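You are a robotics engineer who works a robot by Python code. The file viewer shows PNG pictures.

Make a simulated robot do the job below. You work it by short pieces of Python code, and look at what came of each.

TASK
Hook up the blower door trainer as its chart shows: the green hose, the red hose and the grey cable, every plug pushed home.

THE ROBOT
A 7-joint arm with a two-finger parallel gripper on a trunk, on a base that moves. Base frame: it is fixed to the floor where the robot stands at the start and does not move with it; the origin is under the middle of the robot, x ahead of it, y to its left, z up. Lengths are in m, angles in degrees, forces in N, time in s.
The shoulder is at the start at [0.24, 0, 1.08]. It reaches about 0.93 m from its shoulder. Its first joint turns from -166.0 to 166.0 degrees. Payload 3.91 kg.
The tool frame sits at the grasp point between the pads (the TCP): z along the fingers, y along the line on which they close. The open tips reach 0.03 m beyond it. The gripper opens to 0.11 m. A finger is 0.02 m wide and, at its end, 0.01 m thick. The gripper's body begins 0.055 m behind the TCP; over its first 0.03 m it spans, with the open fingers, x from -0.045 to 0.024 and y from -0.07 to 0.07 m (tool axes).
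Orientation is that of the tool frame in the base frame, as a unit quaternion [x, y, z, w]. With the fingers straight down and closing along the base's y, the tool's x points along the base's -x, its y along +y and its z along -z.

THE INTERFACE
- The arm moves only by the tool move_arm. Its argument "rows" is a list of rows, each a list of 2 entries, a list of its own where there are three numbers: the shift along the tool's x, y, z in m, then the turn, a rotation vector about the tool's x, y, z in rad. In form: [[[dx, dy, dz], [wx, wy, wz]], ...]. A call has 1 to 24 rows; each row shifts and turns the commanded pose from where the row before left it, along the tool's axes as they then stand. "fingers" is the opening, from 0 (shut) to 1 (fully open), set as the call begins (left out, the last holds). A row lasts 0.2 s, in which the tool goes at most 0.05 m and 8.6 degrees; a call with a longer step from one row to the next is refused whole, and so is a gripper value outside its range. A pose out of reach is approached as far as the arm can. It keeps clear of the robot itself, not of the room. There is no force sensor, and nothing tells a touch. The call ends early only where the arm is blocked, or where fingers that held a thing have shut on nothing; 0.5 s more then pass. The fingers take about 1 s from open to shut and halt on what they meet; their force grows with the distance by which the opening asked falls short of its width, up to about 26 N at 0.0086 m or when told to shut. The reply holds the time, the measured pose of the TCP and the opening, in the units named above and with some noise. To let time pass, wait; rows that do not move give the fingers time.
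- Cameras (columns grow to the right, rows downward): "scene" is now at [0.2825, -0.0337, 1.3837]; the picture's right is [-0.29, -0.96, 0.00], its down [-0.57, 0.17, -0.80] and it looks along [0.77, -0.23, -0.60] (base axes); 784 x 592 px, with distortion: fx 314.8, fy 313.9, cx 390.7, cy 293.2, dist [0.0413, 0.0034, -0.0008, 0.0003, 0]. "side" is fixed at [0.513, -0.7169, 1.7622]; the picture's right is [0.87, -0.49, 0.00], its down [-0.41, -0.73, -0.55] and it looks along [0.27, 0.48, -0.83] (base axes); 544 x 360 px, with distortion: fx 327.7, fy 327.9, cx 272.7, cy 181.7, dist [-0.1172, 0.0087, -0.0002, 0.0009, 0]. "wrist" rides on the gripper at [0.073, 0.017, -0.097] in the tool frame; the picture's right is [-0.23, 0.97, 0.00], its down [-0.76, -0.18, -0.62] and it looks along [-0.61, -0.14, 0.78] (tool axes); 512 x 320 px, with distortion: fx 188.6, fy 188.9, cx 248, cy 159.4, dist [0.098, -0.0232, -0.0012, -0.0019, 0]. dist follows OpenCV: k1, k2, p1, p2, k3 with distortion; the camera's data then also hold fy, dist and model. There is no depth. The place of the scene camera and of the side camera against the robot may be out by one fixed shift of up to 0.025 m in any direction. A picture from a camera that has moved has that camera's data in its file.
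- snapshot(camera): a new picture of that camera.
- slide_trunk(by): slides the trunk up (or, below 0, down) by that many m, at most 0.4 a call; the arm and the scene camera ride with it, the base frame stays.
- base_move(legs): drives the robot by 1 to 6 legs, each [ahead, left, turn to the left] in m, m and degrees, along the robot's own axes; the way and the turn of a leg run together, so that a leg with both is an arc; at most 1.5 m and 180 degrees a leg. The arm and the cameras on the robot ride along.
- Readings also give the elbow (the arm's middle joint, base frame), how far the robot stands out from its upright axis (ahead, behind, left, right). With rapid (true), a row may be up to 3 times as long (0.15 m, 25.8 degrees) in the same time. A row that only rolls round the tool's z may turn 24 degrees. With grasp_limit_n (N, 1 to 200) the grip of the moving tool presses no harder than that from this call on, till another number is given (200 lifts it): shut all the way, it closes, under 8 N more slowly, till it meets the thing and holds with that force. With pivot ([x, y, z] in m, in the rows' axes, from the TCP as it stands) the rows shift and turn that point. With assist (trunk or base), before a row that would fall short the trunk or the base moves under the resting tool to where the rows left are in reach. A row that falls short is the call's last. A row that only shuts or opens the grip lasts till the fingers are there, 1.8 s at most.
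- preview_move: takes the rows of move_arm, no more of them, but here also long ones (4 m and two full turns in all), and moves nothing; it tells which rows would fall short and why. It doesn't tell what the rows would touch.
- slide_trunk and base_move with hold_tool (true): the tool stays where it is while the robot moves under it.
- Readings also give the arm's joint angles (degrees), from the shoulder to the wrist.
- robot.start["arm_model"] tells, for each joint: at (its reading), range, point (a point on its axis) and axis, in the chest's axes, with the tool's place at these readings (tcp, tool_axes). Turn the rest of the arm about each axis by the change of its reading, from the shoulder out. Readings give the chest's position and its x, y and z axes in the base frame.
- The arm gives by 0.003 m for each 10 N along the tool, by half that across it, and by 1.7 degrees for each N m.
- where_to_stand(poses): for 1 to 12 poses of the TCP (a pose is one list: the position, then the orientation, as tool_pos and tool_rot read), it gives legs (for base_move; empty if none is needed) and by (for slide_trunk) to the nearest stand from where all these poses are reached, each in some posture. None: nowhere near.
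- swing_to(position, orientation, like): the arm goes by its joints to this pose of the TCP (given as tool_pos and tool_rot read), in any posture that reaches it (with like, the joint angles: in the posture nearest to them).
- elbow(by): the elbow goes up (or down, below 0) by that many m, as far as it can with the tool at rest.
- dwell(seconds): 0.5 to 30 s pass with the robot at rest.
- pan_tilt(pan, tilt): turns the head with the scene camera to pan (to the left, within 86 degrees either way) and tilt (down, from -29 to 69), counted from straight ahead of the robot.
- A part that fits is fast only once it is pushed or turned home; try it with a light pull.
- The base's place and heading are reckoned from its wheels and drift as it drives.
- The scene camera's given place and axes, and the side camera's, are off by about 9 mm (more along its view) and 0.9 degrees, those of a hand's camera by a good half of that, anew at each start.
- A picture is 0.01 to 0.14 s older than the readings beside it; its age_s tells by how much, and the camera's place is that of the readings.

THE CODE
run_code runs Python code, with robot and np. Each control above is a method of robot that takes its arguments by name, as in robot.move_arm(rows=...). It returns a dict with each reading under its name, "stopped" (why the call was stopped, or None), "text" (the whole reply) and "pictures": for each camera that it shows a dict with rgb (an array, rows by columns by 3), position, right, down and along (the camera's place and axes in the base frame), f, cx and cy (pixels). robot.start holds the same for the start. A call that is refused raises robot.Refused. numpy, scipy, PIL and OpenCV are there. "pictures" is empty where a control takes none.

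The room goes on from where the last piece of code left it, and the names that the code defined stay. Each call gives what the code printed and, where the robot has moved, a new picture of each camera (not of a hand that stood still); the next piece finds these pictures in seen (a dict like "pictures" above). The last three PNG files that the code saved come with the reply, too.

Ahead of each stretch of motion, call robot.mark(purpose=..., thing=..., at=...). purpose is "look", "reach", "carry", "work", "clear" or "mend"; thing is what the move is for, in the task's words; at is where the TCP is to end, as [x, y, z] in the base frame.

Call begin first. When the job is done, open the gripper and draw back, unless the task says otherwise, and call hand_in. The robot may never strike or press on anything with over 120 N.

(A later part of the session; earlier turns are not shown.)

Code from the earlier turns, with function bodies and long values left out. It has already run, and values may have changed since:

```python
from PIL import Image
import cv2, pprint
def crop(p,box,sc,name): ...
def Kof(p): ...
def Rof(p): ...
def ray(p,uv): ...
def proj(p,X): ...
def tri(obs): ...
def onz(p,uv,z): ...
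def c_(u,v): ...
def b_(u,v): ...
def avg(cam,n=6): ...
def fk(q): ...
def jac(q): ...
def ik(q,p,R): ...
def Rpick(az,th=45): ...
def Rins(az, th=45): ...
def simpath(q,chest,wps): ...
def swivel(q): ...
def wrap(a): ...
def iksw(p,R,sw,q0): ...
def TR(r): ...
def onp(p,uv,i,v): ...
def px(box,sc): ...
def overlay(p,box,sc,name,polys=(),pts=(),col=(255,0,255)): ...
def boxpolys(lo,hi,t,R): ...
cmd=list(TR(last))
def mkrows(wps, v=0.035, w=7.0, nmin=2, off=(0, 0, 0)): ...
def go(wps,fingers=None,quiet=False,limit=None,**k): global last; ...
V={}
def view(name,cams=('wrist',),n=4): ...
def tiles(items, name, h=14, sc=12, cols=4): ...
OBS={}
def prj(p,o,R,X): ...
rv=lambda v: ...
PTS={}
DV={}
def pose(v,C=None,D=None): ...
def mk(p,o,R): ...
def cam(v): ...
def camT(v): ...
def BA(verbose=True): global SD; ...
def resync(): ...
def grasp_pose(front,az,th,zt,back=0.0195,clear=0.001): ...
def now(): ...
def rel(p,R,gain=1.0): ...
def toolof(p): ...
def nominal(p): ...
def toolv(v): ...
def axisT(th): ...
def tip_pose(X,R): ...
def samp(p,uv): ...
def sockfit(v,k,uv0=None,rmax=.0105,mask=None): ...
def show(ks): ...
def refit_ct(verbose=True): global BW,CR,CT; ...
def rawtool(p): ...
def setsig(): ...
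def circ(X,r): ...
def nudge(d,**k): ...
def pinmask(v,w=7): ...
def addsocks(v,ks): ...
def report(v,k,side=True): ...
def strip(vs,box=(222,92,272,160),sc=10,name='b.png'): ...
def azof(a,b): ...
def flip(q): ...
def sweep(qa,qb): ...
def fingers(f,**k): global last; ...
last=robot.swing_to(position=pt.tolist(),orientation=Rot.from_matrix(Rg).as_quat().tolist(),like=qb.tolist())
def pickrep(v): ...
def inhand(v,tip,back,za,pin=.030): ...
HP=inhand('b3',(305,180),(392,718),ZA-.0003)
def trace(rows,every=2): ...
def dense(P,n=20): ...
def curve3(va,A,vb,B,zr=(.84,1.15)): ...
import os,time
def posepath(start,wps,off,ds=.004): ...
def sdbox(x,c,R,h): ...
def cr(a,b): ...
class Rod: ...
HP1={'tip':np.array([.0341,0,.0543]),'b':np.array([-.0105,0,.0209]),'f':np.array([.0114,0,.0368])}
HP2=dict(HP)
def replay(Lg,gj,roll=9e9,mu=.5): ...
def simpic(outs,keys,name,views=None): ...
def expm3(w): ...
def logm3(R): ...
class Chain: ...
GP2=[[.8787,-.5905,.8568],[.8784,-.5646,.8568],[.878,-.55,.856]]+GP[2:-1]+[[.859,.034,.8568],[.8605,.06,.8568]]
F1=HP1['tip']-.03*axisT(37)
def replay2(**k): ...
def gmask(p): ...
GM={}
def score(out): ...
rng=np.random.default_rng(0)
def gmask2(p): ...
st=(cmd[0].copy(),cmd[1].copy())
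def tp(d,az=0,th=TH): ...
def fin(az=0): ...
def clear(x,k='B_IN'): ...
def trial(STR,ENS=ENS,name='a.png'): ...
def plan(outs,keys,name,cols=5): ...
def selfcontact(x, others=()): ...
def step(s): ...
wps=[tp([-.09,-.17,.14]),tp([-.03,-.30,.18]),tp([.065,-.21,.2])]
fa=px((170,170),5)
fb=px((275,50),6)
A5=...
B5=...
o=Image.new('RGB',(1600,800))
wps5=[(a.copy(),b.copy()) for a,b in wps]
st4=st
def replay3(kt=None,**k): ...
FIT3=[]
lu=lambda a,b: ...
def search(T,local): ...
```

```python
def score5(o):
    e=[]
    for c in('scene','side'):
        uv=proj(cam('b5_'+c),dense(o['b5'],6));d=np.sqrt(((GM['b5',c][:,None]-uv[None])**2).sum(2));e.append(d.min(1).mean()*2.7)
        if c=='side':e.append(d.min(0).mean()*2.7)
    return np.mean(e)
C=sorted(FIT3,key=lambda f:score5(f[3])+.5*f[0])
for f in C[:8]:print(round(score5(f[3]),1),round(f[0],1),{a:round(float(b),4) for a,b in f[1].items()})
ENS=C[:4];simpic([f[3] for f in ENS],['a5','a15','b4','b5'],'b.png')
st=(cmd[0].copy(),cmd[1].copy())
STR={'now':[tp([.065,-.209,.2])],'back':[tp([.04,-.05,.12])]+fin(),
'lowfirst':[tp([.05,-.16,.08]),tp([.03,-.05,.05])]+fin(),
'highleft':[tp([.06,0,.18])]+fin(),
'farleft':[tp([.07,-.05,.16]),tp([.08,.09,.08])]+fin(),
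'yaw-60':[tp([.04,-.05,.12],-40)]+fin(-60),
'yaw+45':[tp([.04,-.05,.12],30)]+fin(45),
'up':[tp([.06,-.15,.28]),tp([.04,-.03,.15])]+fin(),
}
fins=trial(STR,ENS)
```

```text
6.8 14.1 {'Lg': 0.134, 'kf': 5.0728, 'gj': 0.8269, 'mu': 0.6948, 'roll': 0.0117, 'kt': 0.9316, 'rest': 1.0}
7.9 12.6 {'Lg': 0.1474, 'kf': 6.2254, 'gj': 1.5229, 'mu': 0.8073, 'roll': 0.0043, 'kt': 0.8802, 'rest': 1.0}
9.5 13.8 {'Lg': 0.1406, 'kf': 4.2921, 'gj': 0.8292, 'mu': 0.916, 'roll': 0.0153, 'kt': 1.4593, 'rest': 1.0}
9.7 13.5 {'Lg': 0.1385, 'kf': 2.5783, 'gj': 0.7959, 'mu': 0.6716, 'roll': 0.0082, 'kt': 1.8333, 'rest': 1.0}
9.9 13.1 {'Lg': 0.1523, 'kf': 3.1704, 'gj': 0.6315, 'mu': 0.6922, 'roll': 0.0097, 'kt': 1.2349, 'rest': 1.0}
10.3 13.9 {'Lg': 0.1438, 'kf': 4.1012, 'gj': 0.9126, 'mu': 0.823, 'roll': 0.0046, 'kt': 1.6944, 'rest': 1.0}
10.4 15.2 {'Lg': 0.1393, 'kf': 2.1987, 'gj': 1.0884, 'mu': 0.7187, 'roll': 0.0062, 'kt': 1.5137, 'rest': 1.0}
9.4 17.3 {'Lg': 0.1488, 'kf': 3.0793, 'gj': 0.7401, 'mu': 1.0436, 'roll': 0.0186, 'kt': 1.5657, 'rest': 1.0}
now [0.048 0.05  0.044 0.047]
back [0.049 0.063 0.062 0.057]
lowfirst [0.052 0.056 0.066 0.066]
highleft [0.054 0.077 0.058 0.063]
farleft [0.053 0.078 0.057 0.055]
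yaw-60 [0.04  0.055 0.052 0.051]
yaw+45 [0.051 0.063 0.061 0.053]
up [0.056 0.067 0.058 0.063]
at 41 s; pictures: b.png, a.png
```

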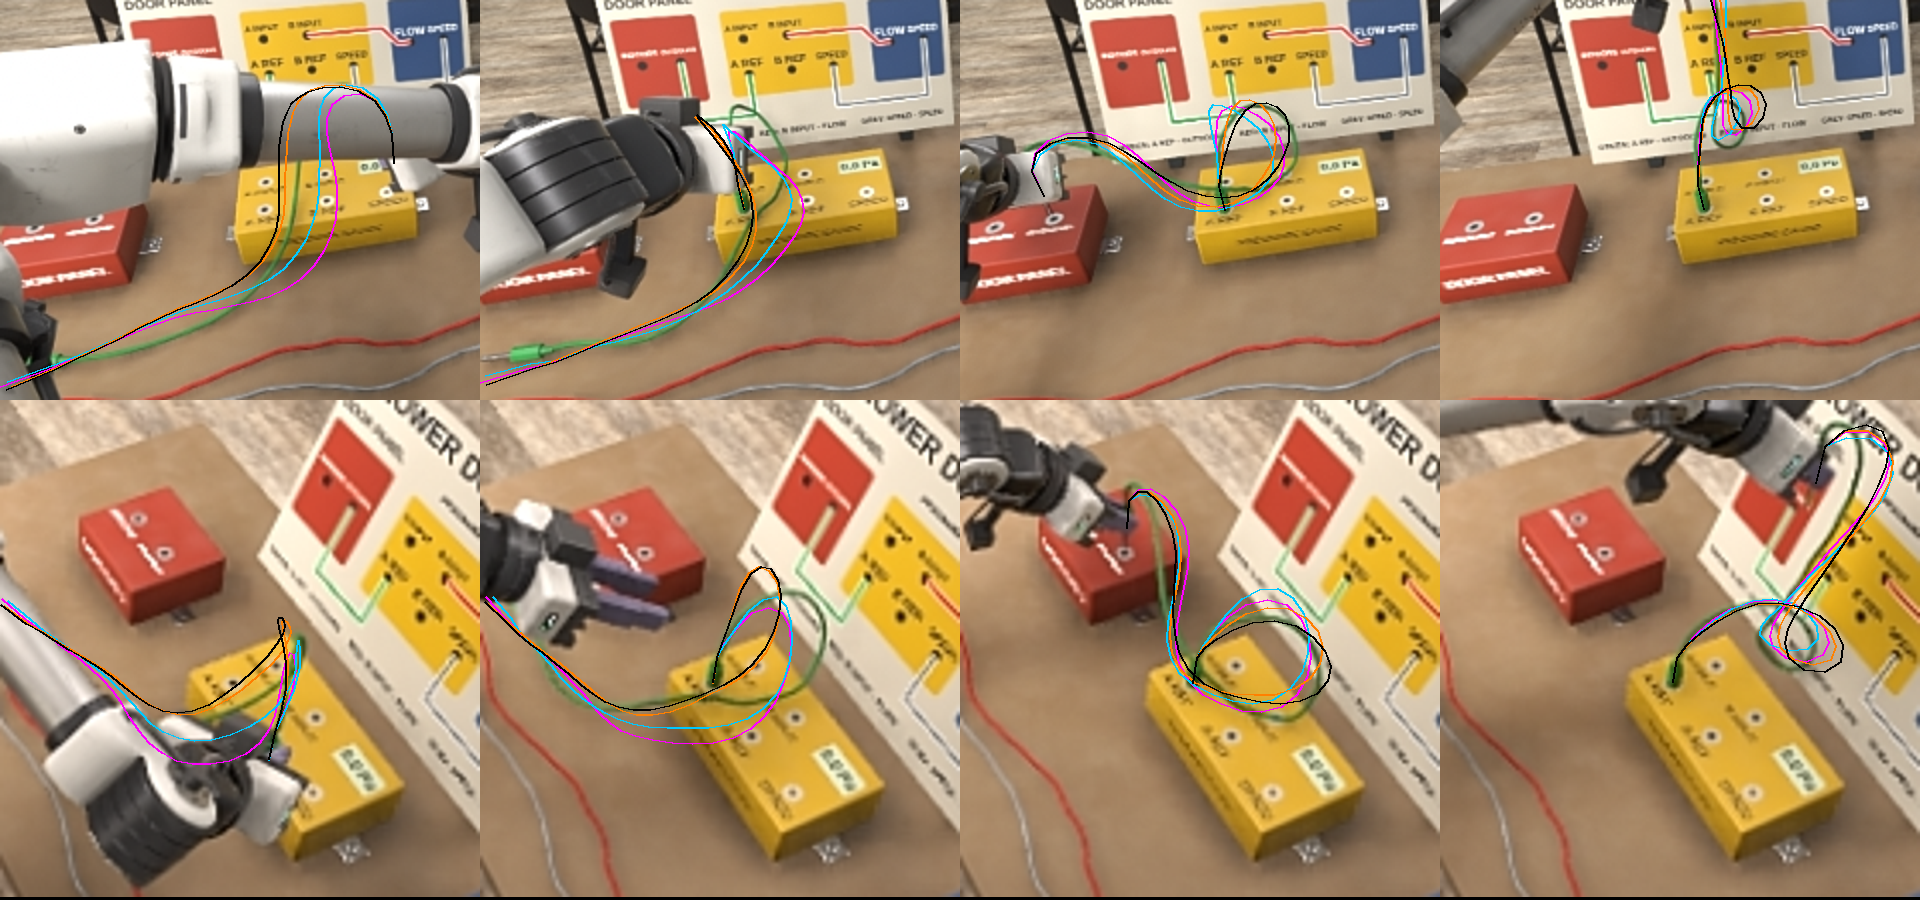

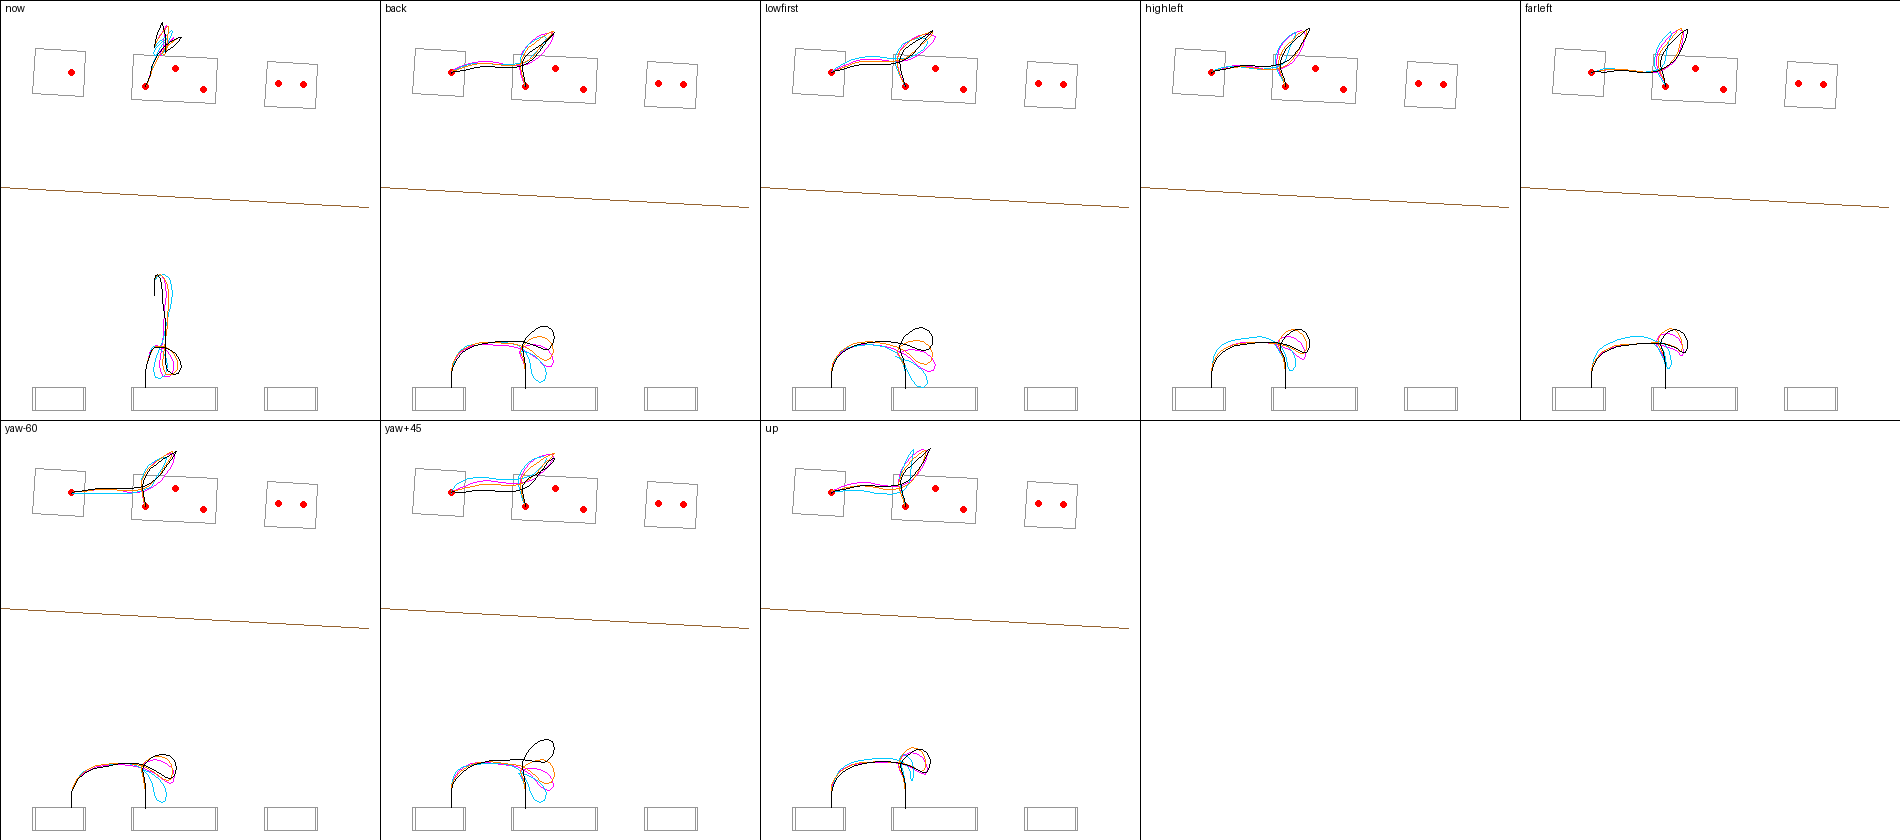

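```python
robot.mark(purpose='carry',thing='green hose plug to OUTDOORS',at=tp([0,0,0])[0].round(4).tolist())
go([tp([.06,-.02,.15]),tp([0.003,-.001,.035]),tp([0,-.0008,.005])],off=HP['tip'],v=.03)
p=view('b6',('wrist','side','scene'))
addsocks('b6',['OUTDOOR','INDOOR']);BA(False);e=report('b6','OUTDOOR')
crop(V['b6_scene'],(170,250,380,370),6,'b.png');crop(V['b6_side'],(275,85,375,200),7,'c.png')
```

```text
t 44.2 rows 12 pos [0.9892 0.0217 0.9735] err mm [-1.3 -0.   0.4] deg [-0.01 -0.29 -0.26] grip 0.0126 q [-71.1, 73.8, 78.2, 92.8, -58.4, -57.4, -20.9] chest [0.2463, -0.2195, 1.1403]
cam in tool(meas) [ 0.0736  0.0171 -0.099 ] in tool(cmd) [ 0.0746  0.0177 -0.0999]
OUTDOOR [1.0126 0.0221 0.9061] tip - socket [-2.4161  0.0475  5.3191] front [-2.5696 -0.096  35.3183] axis [ 0.0051  0.0048 -1.    ] tool-cmd [-2.6756  0.6727  0.3325]
at 44 s; pictures: scene, wrist, side, a.png, b.png, c.png
```

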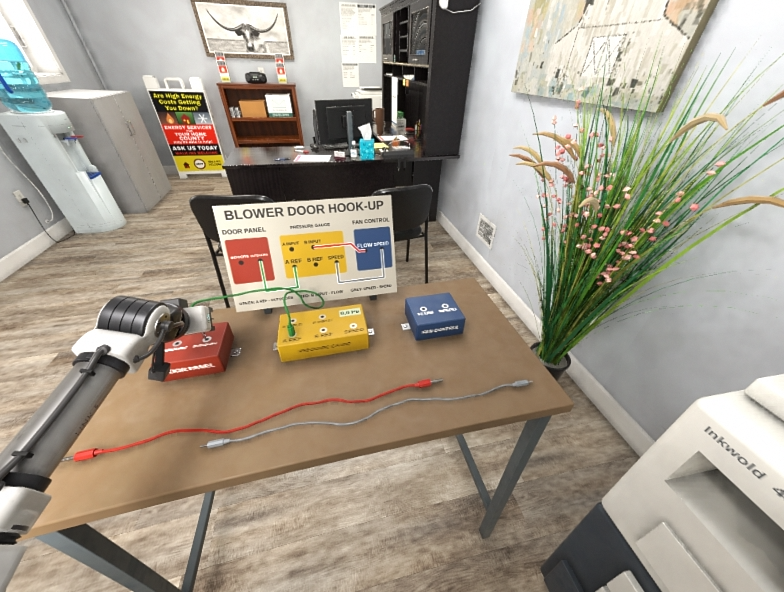

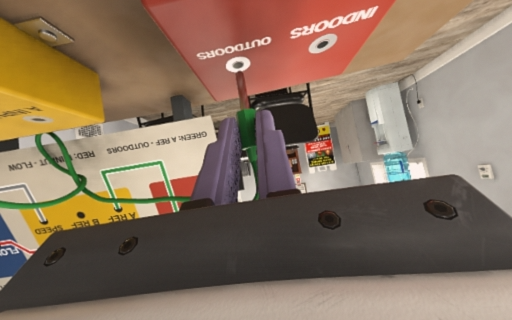

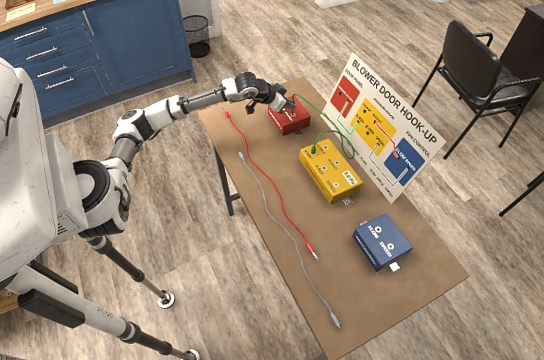

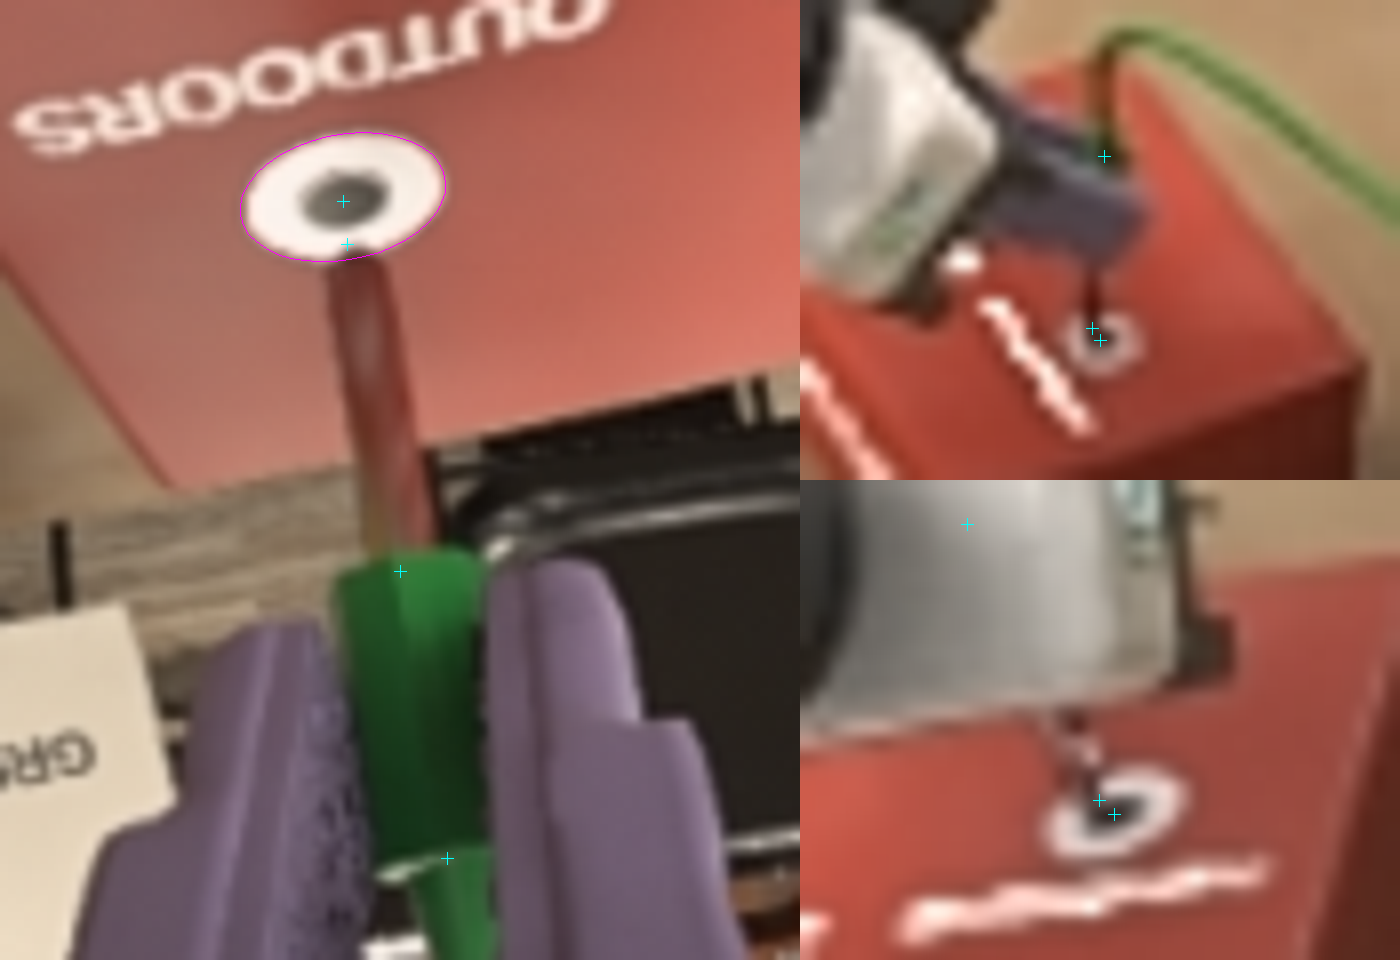

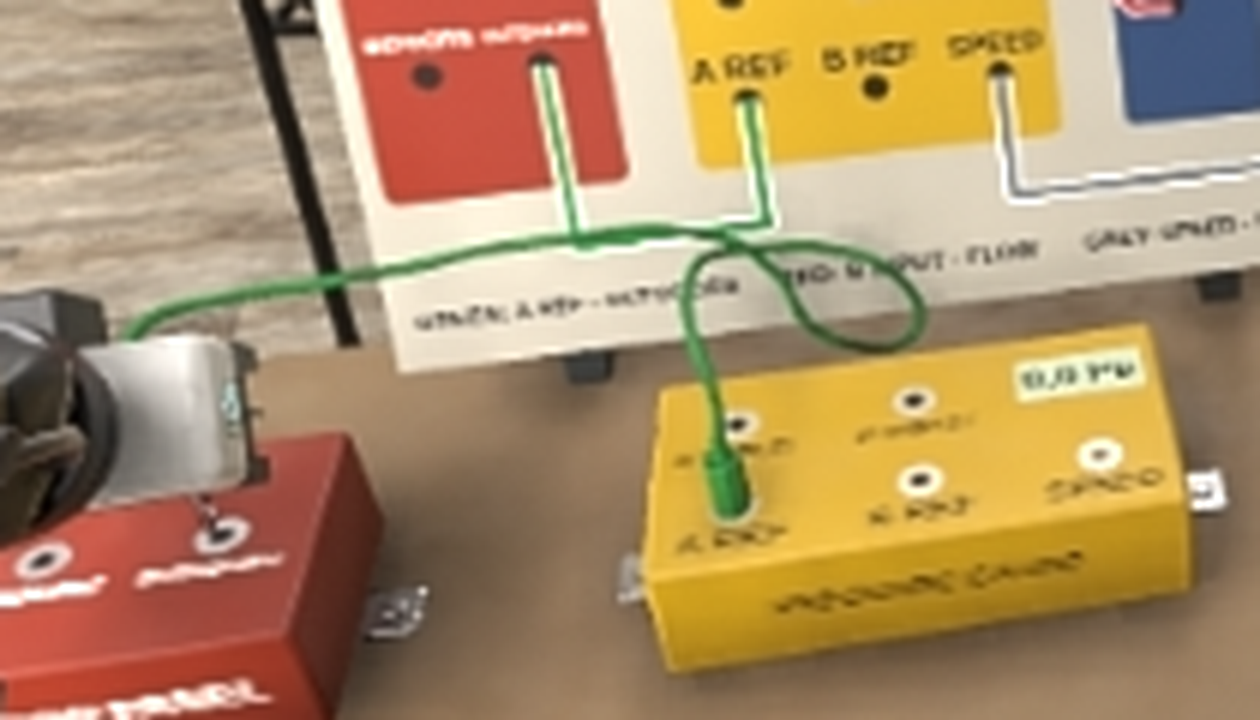

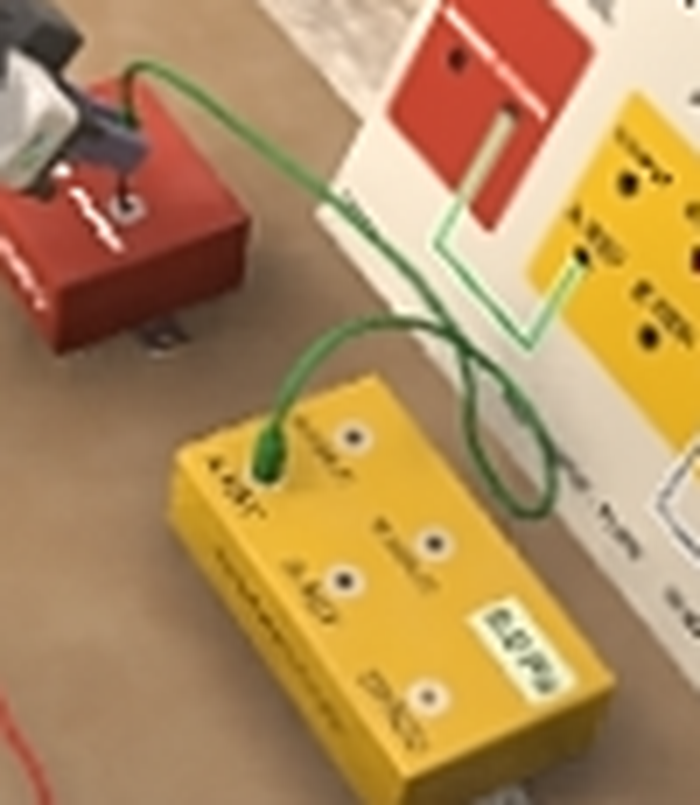

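```python
nudge([1.4,-.2,-3.2])
p=view('b7',('wrist','side','scene'))
addsocks('b7',['OUTDOOR','INDOOR']);BA(False);e=report('b7','OUTDOOR')
```

```text
t 44.9 rows 2 pos [0.9912 0.0218 0.9701] err mm [-0.7  0.3  0.2] deg [ 0.05 -0.03 -0.11] grip 0.0126 q [-70.7, 73.6, 78.2, 92.2, -58.3, -57.1, -20.7] chest [0.2464, -0.2195, 1.1402]
cam in tool(meas) [ 0.073   0.0185 -0.0985] in tool(cmd) [ 0.0734  0.019  -0.0991]
OUTDOOR [1.0126 0.022  0.9061] tip - socket [0.1135 0.4336 1.9939] front [ 0.0249  0.3187 31.9935] axis [ 0.003   0.0038 -1.    ] tool-cmd [-1.4339  1.188   0.3173]
at 45 s; pictures: scene, wrist, side, a.png
```

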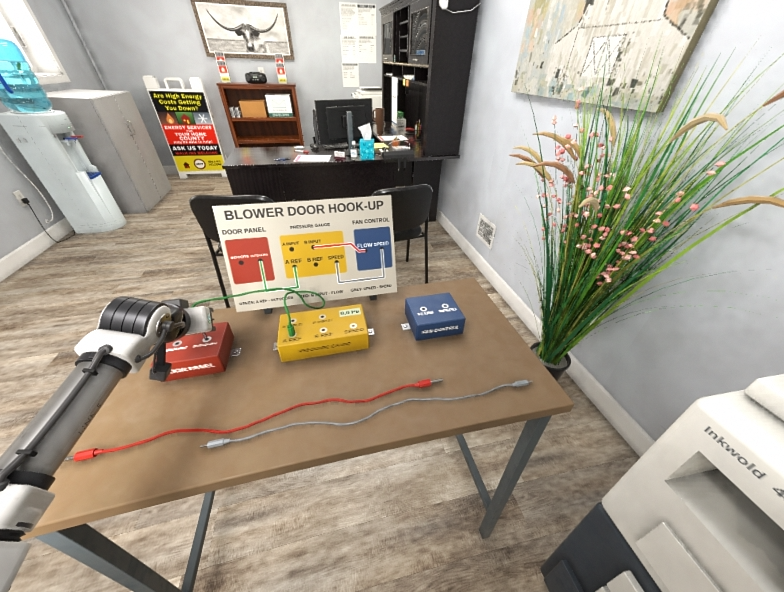

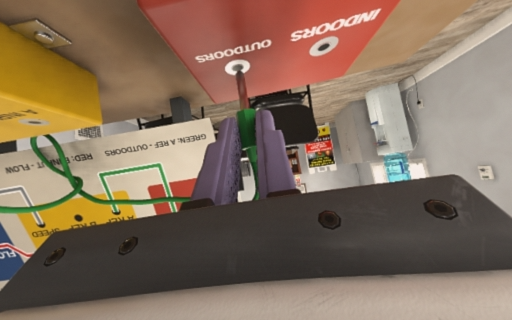

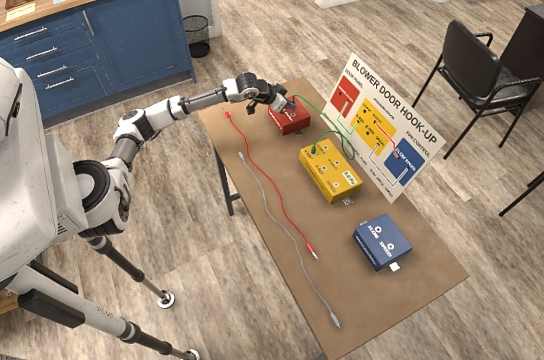

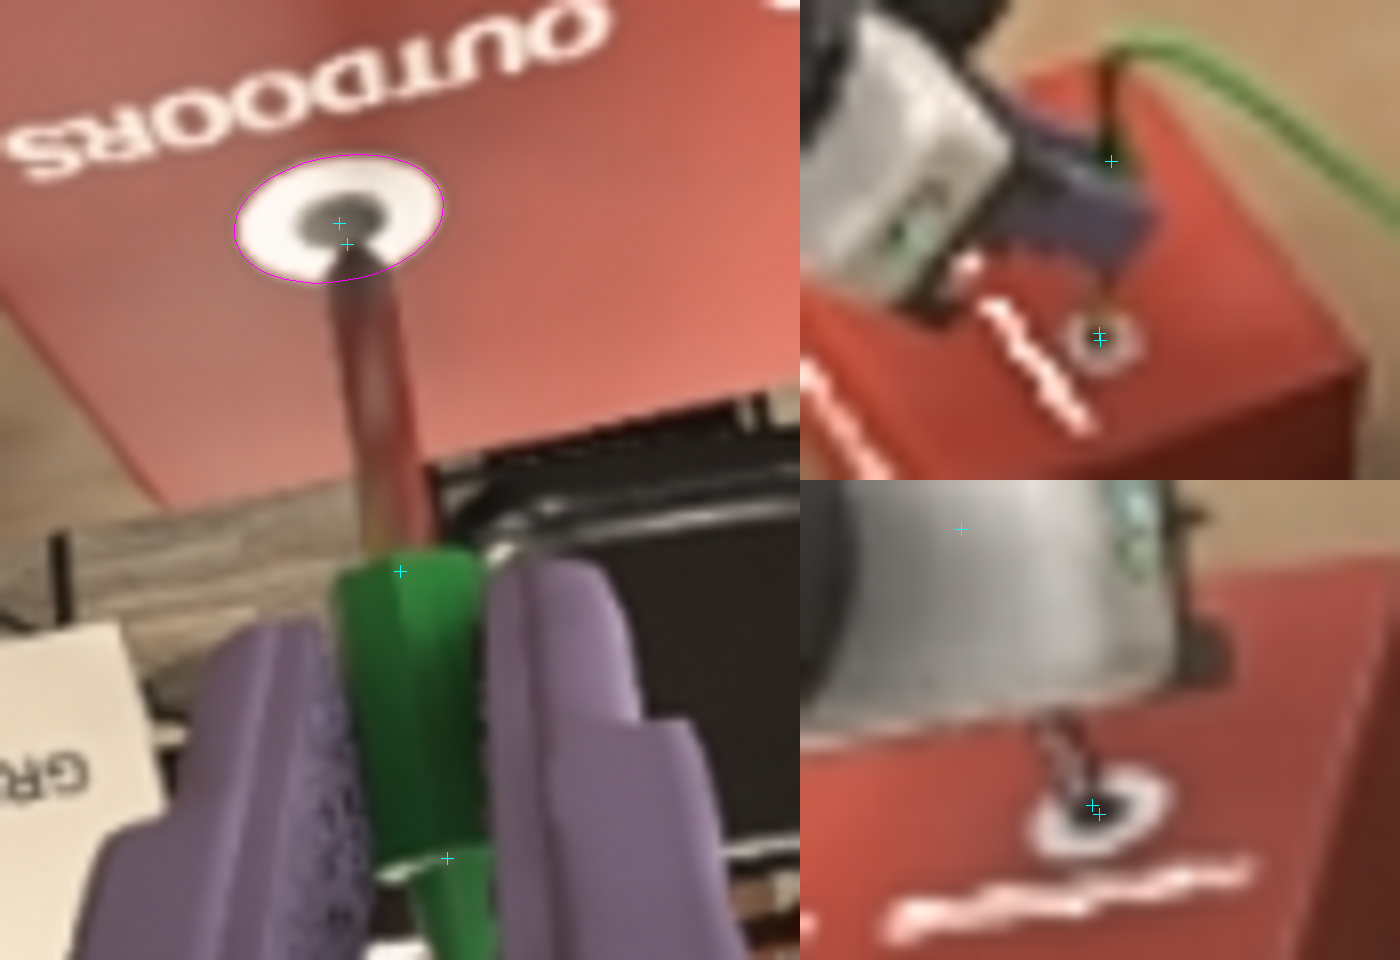

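```python
robot.mark(purpose='work',thing='push green hose plug home in OUTDOORS',at=tp([0,0,-.03])[0].round(4).tolist())
nudge([-.4,-.8,-7.5],v=.004)
p=view('b8',('wrist',));addsocks('b8',['INDOOR']);BA(False);e=report('b8','OUTDOOR');Image.open('a.png').crop((0,0,800,960)).save('c.png')
if e[2]<-4.3:
    nudge([2.4,0,-(30+e[2])-9],v=.005)
    p=view('b9',('wrist','side'));addsocks('b9',['INDOOR']);BA(False);e=report('b9','OUTDOOR')
```

```text
t 45.6 rows 2 pos [0.99   0.0211 0.9649] err mm [-1.5  0.4  2.5] deg [ 0.05 -0.54 -0.11] grip 0.0126 q [-70.8, 72.8, 78.6, 92.4, -57.2, -56.6, -21.0] chest [0.2462, -0.2194, 1.1403]
cam in tool(meas) [ 0.0724  0.0167 -0.0973] in tool(cmd) [ 0.0724  0.0173 -0.0994]
OUTDOOR [1.0126 0.0219 0.9062] tip - socket [ 0.0602 -0.8939 -3.7671] front [-0.2394 -1.0472 26.231 ] axis [ 0.01    0.0051 -0.9999] tool-cmd [-1.5589  0.487   2.0016]
at 46 s; pictures: scene, wrist, side, a.png, c.png
```

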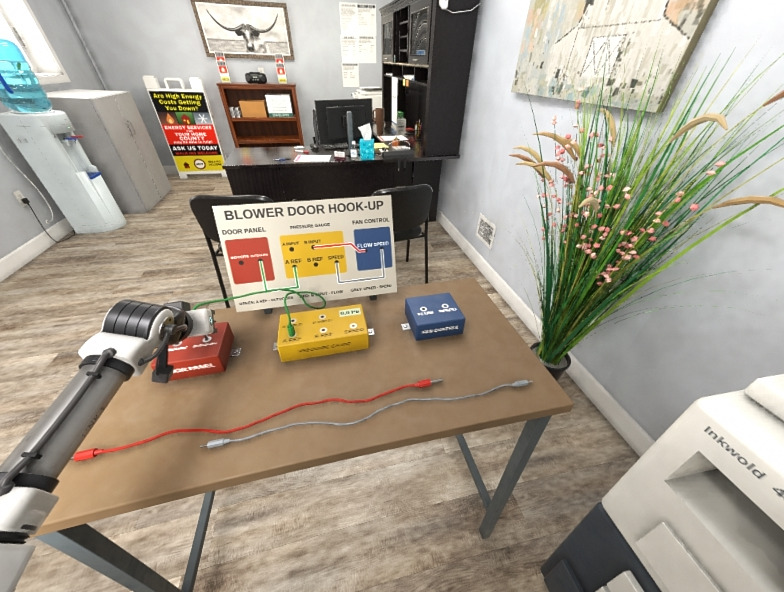

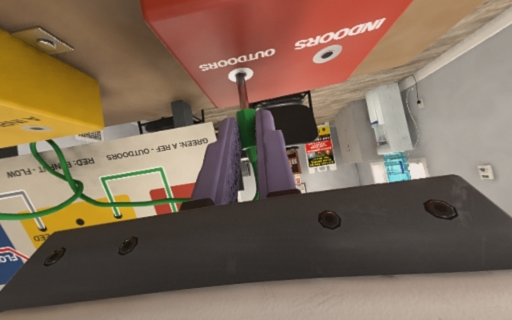

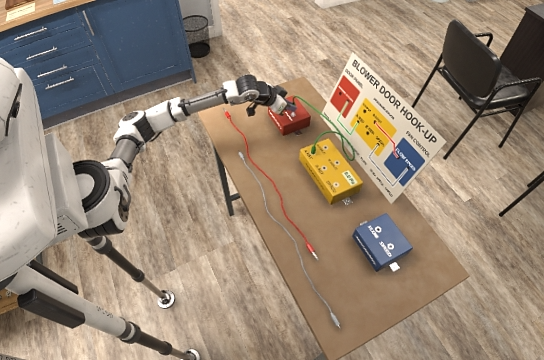

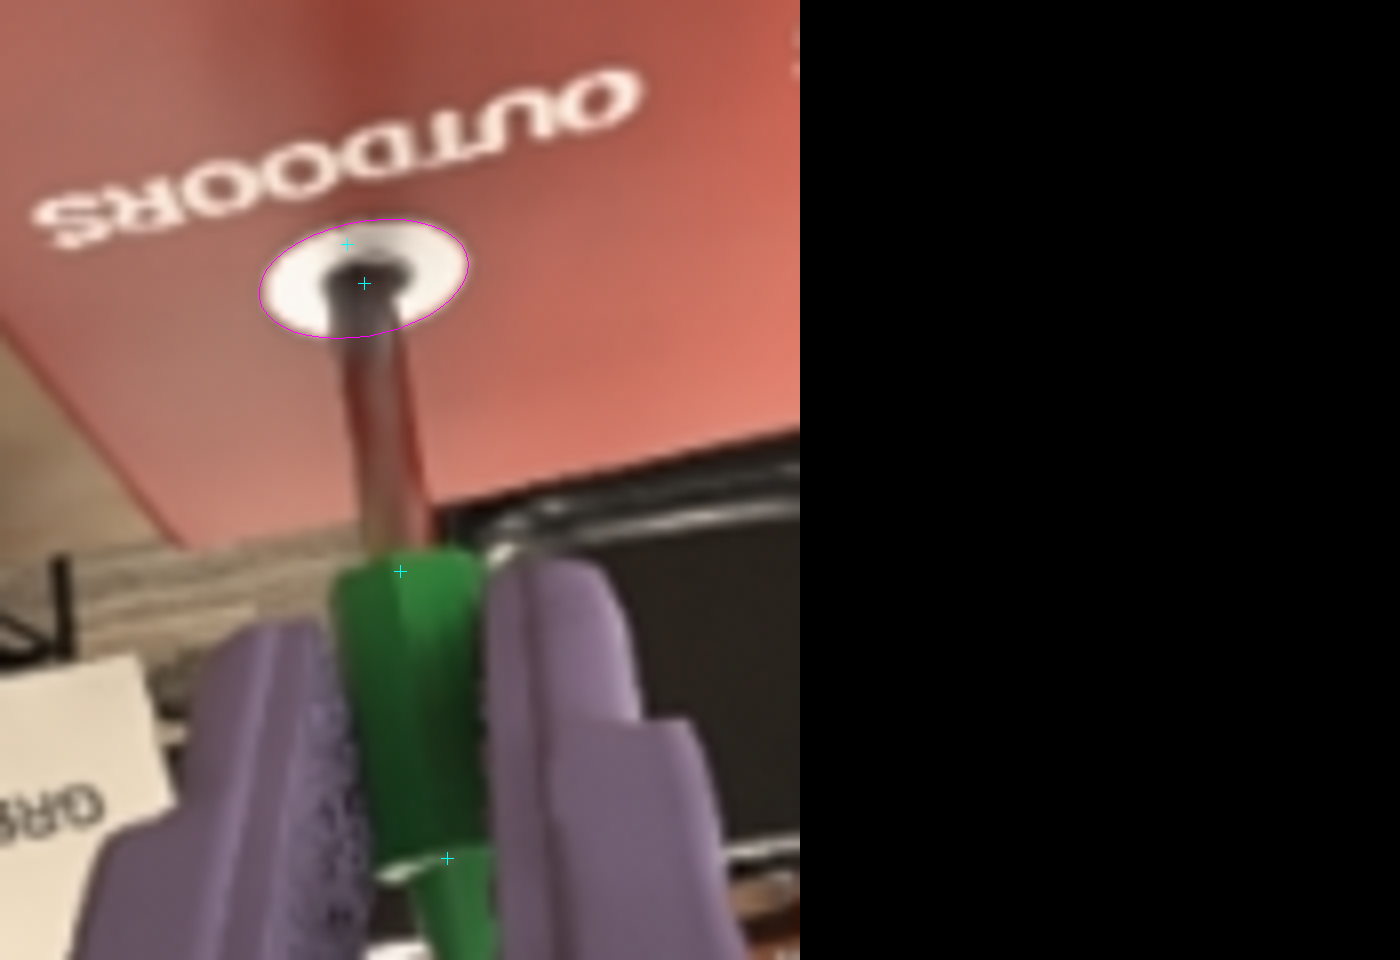

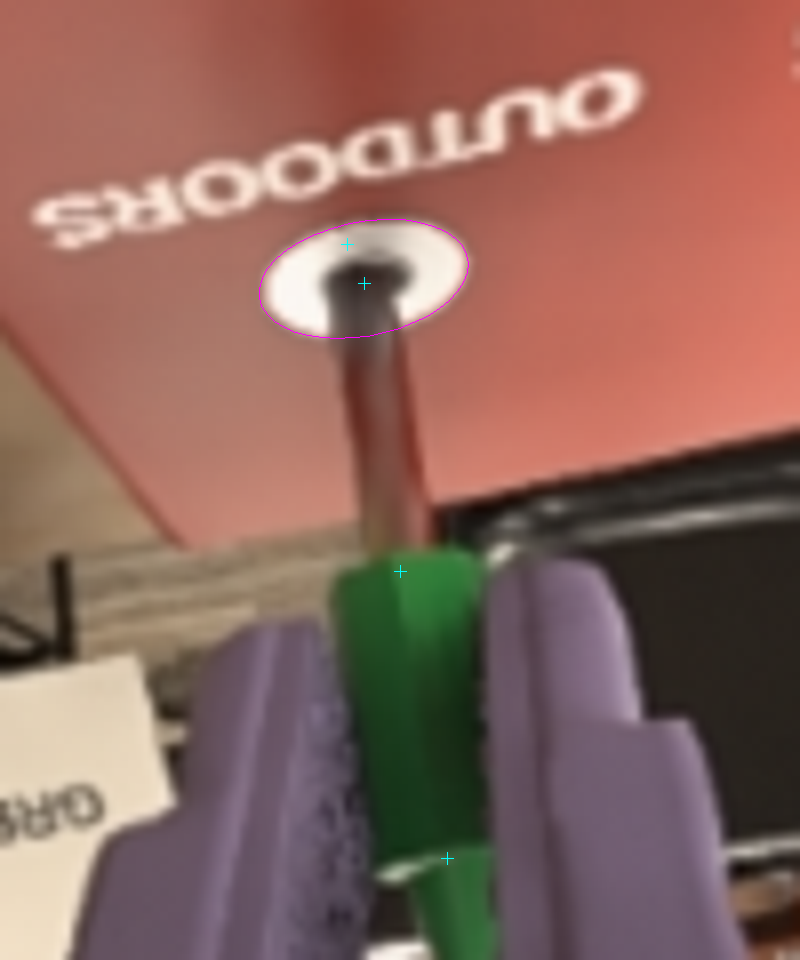

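```python
nudge([.8,.4,-5],v=.004)
p=view('b9',('wrist',));addsocks('b9',['INDOOR']);BA(False);e=report('b9','OUTDOOR')
if e[2]<-6.5:
    dz=(toolv('b9')[0]-cmd[0])[2]*1e3
    nudge([2.0,0,-(30+e[2])+dz-9.5],v=.005)
    p=view('b10',('wrist','side'));addsocks('b10',['INDOOR']);BA(False);e=report('b10','OUTDOOR')
```

```text
t 46.3 rows 2 pos [0.9918 0.0216 0.9564] err mm [-0.5  0.5 -1. ] deg [ 0.09 -0.03 -0.21] grip 0.0126 q [-70.6, 72.4, 78.9, 91.8, -57.1, -56.4, -20.6] chest [0.2461, -0.2194, 1.1403]
cam in tool(meas) [ 0.0723  0.0163 -0.0994] in tool(cmd) [ 0.0734  0.0172 -0.0991]
OUTDOOR [1.0125 0.0218 0.9062] tip - socket [  0.8045  -0.302  -11.1759] front [ 0.744  -0.4783 18.8236] axis [ 0.002   0.0059 -1.    ] tool-cmd [-1.1423  0.5742 -0.2327]
t 47.8 rows 6 pos [0.9918 0.0214 0.9361] err mm [-2.5  0.3  7.3] deg [ 0.05 -0.54 -0.11] grip 0.0126 q [-70.8, 70.8, 80.6, 91.1, -55.6, -54.0, -20.5] chest [0.2447, -0.2194, 1.1422]
cam in tool(meas) [ 0.0728  0.0176 -0.0983] in tool(cmd) [ 0.07    0.0181 -0.1044]
OUTDOOR [1.0125 0.0219 0.9063] tip - socket [  1.6317  -1.2486 -32.5112] front [ 1.3182 -1.3597 -2.513 ] axis [ 0.0104  0.0037 -0.9999] tool-cmd [-2.8842 -0.1383  6.8655]
at 48 s; pictures: scene, wrist, side, a.png
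```

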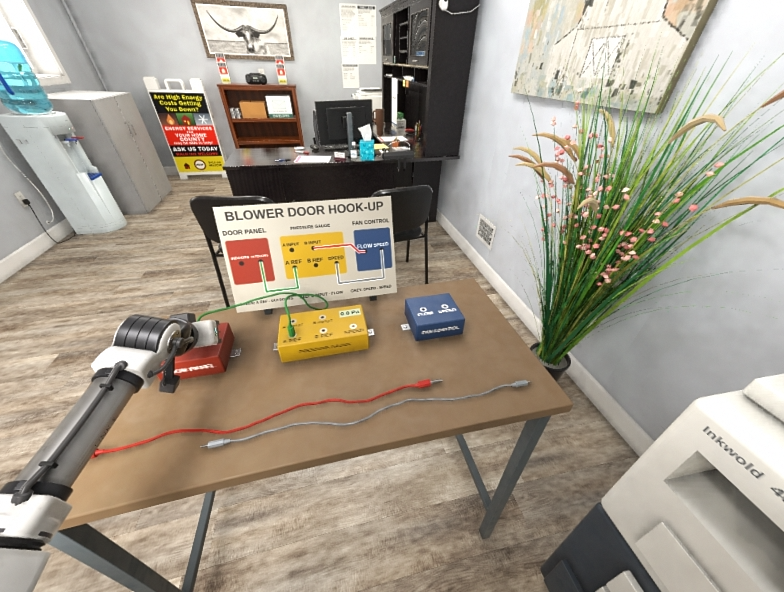

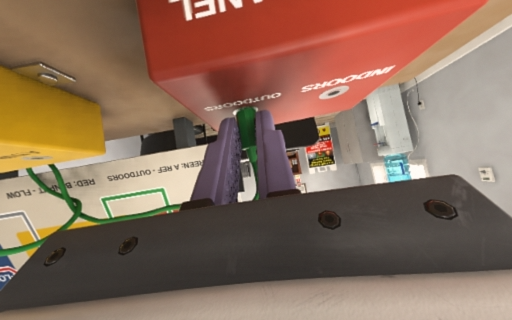

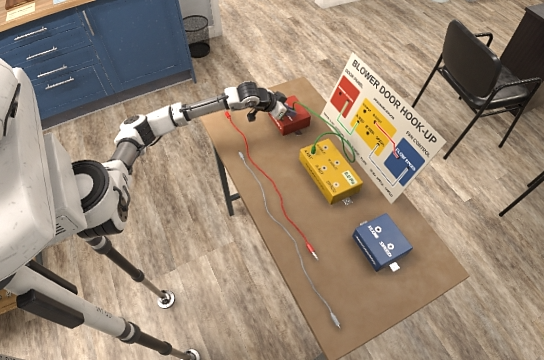

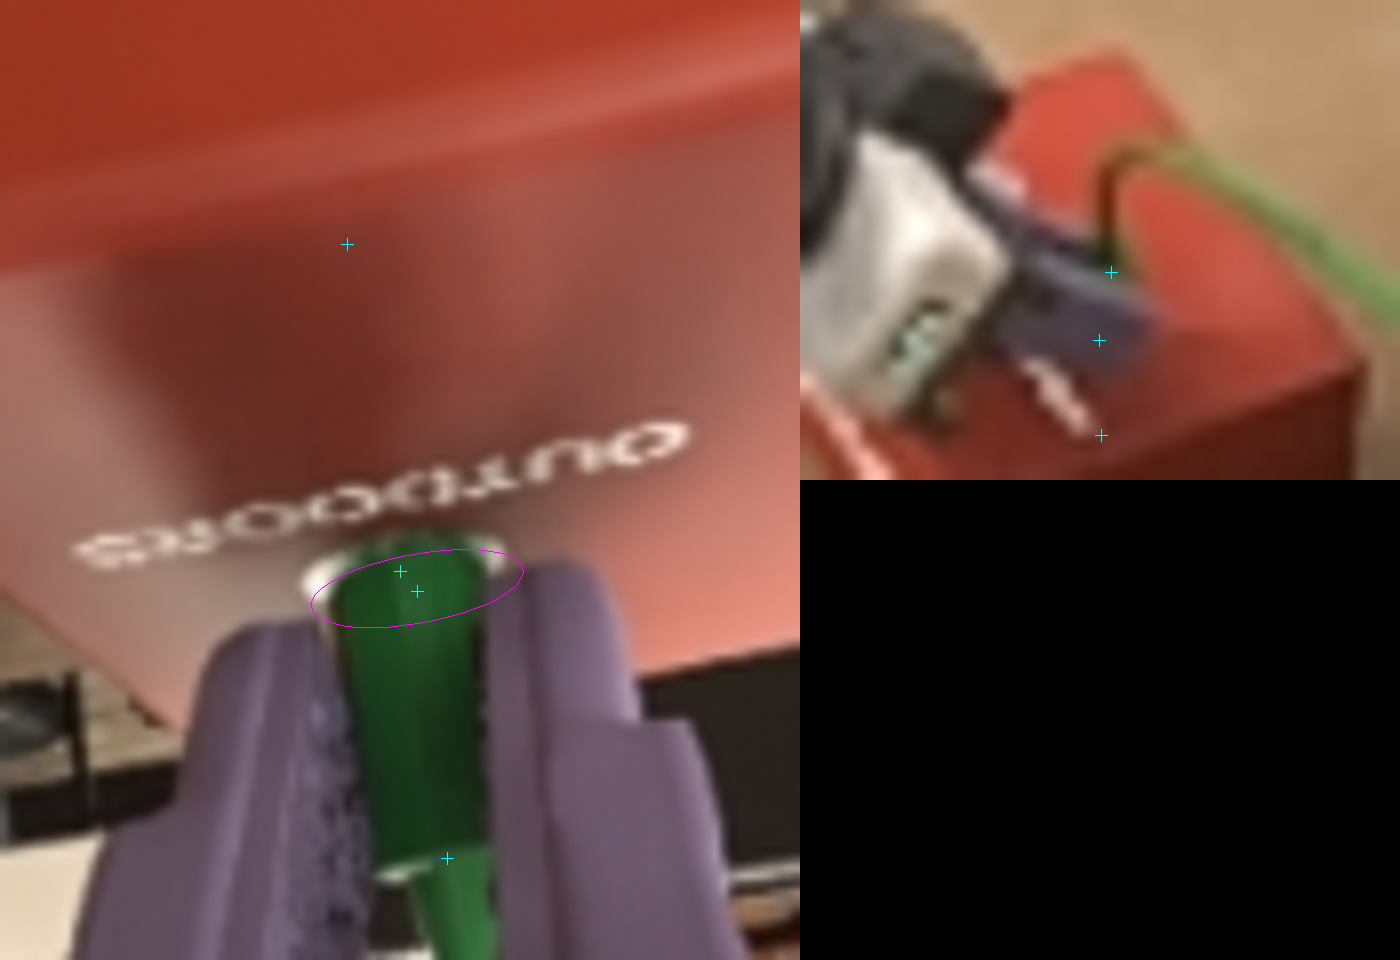

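```python
OBS.pop('b10');DV.pop('b10')
def shift(va,vb,box):
    a,b=[cv2.cvtColor(V[v]['rgb'],cv2.COLOR_RGB2GRAY).astype(np.float32) for v in(va,vb)]
    W=np.array([[1,0,box[0]],[0,1,box[1]]],np.float32)
    try:cc,W=cv2.findTransformECC(a[box[1]:box[3],box[0]:box[2]],b,W,cv2.MOTION_TRANSLATION,(3,100,1e-5),None,1)
    except Exception as ex:return None
    return (W[:,2]-box[:2]).round(2),round(cc,3)
LAB=(205,92,282,108);PLG=(242,140,254,152)
nudge([.3,0,-1.5],nmin=1);view('b11');print('label',shift('b10','b11',LAB),'plug',shift('b10','b11',PLG))
sh=shift('b10','b11',LAB)
if abs(sh[0][1])<.5:
    robot.mark(purpose='work',thing='light pull on the green plug in OUTDOORS',at=list(last['tool_pos']))
    nudge([-3.0,0,11.0],nmin=2);view('b12',('wrist','scene','side'));print('label',shift('b11','b12',LAB),'plug',shift('b11','b12',PLG))
    strip(['b10','b11','b12'])
else:strip(['b10','b11'])
```

```text
t 48.0 rows 1 pos [0.9917 0.0214 0.936 ] err mm [-2.9  0.3  8.7] deg [-0.   -0.54  0.  ] grip 0.0126 q [-70.9, 70.7, 80.6, 91.2, -55.4, -54.0, -20.6] chest [0.2446, -0.2194, 1.1422]
cam in tool(meas) [ 0.0719  0.0167 -0.098 ] in tool(cmd) [ 0.0684  0.017  -0.1054]
label (array([0.29, 1.1 ]), 0.963) plug (array([0., 0.]), 1.0)
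at 48 s; pictures: scene, wrist, side, b.png
```

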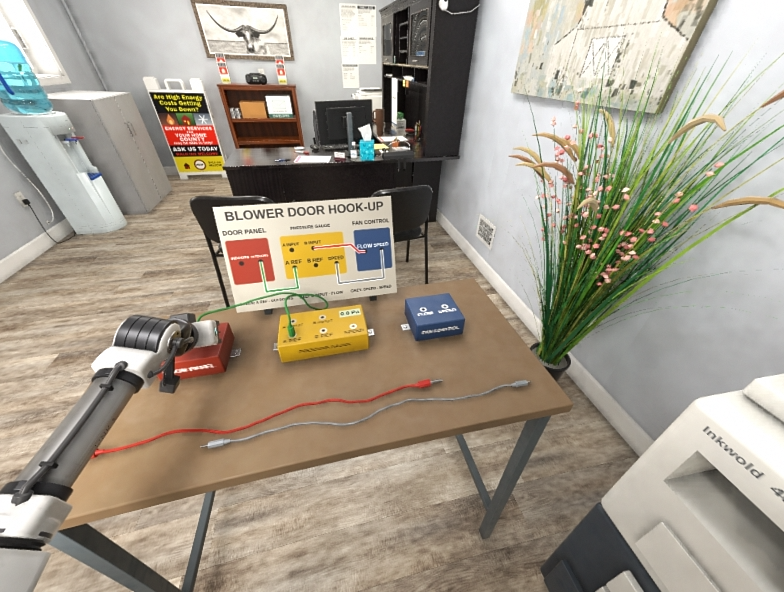

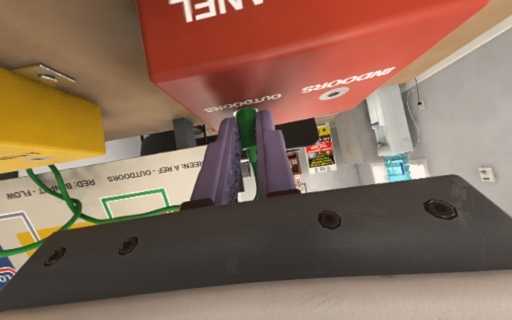

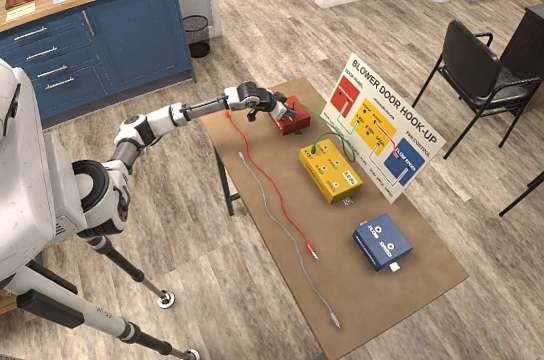

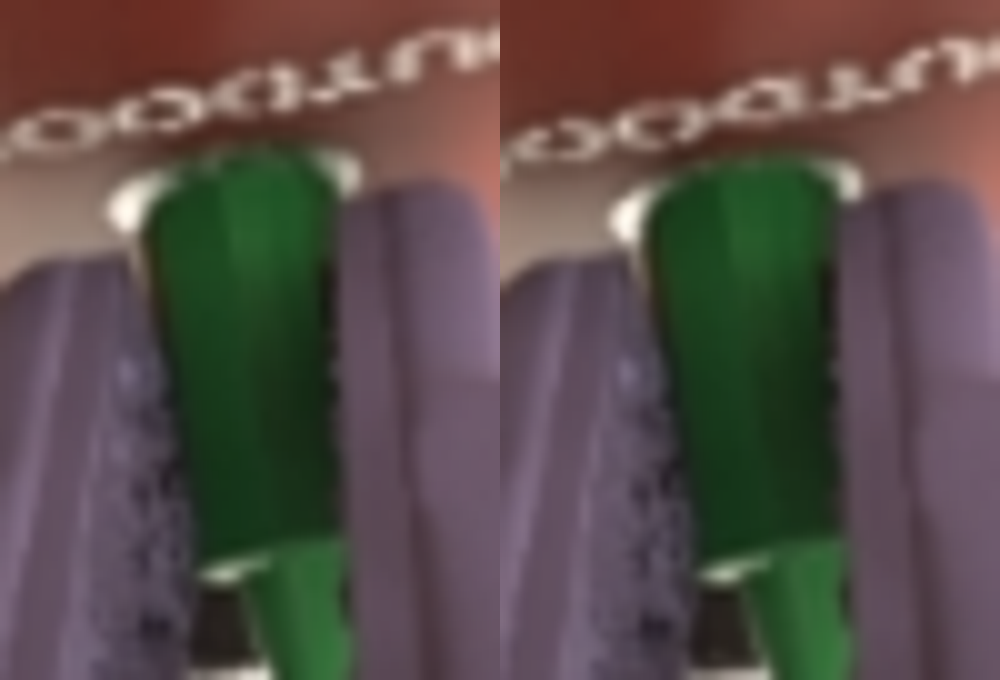

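```python
nudge([.3,0,-1.3],nmin=1);view('b12');sh=shift('b11','b12',LAB);print('label',sh,'plug',shift('b11','b12',PLG))
if abs(sh[0][1])<.5:
    robot.mark(purpose='work',thing='light pull on the green plug in OUTDOORS',at=list(last['tool_pos']))
    nudge([-3.2,0,11.8],nmin=2);view('b13',('wrist','scene','side'));print('label',shift('b12','b13',LAB),'plug',shift('b12','b13',PLG))
    strip(['b11','b12','b13'])
else:strip(['b11','b12'])
```

```text
t 48.4 rows 1 pos [0.9916 0.0213 0.9359] err mm [-3.3  0.2  9.9] deg [ 0.05 -0.9  -0.11] grip 0.0126 q [-70.9, 70.5, 80.6, 91.3, -55.0, -53.7, -20.7] chest [0.2443, -0.2195, 1.1423]
cam in tool(meas) [ 0.0714  0.0178 -0.0986] in tool(cmd) [ 0.0679  0.0182 -0.1067]
label (array([0.16, 0.23]), 0.979) plug (array([ 0.1 , -0.01]), 0.997)
t 49.2 rows 3 pos [0.9918 0.0214 0.9361] err mm [ 0.1  0.3 -1.7] deg [-0.   -0.65  0.  ] grip 0.0126 q [-71.1, 70.6, 80.3, 91.6, -55.3, -54.3, -20.6] chest [0.2468, -0.2183, 1.1404]
cam in tool(meas) [ 0.072   0.0171 -0.0987] in tool(cmd) [ 0.0743  0.0174 -0.0967]
label (array([-0.11, -0.15]), 0.993) plug (array([-0.03, -0.  ]), 0.999)
at 49 s; pictures: scene, wrist, side, b.png
```

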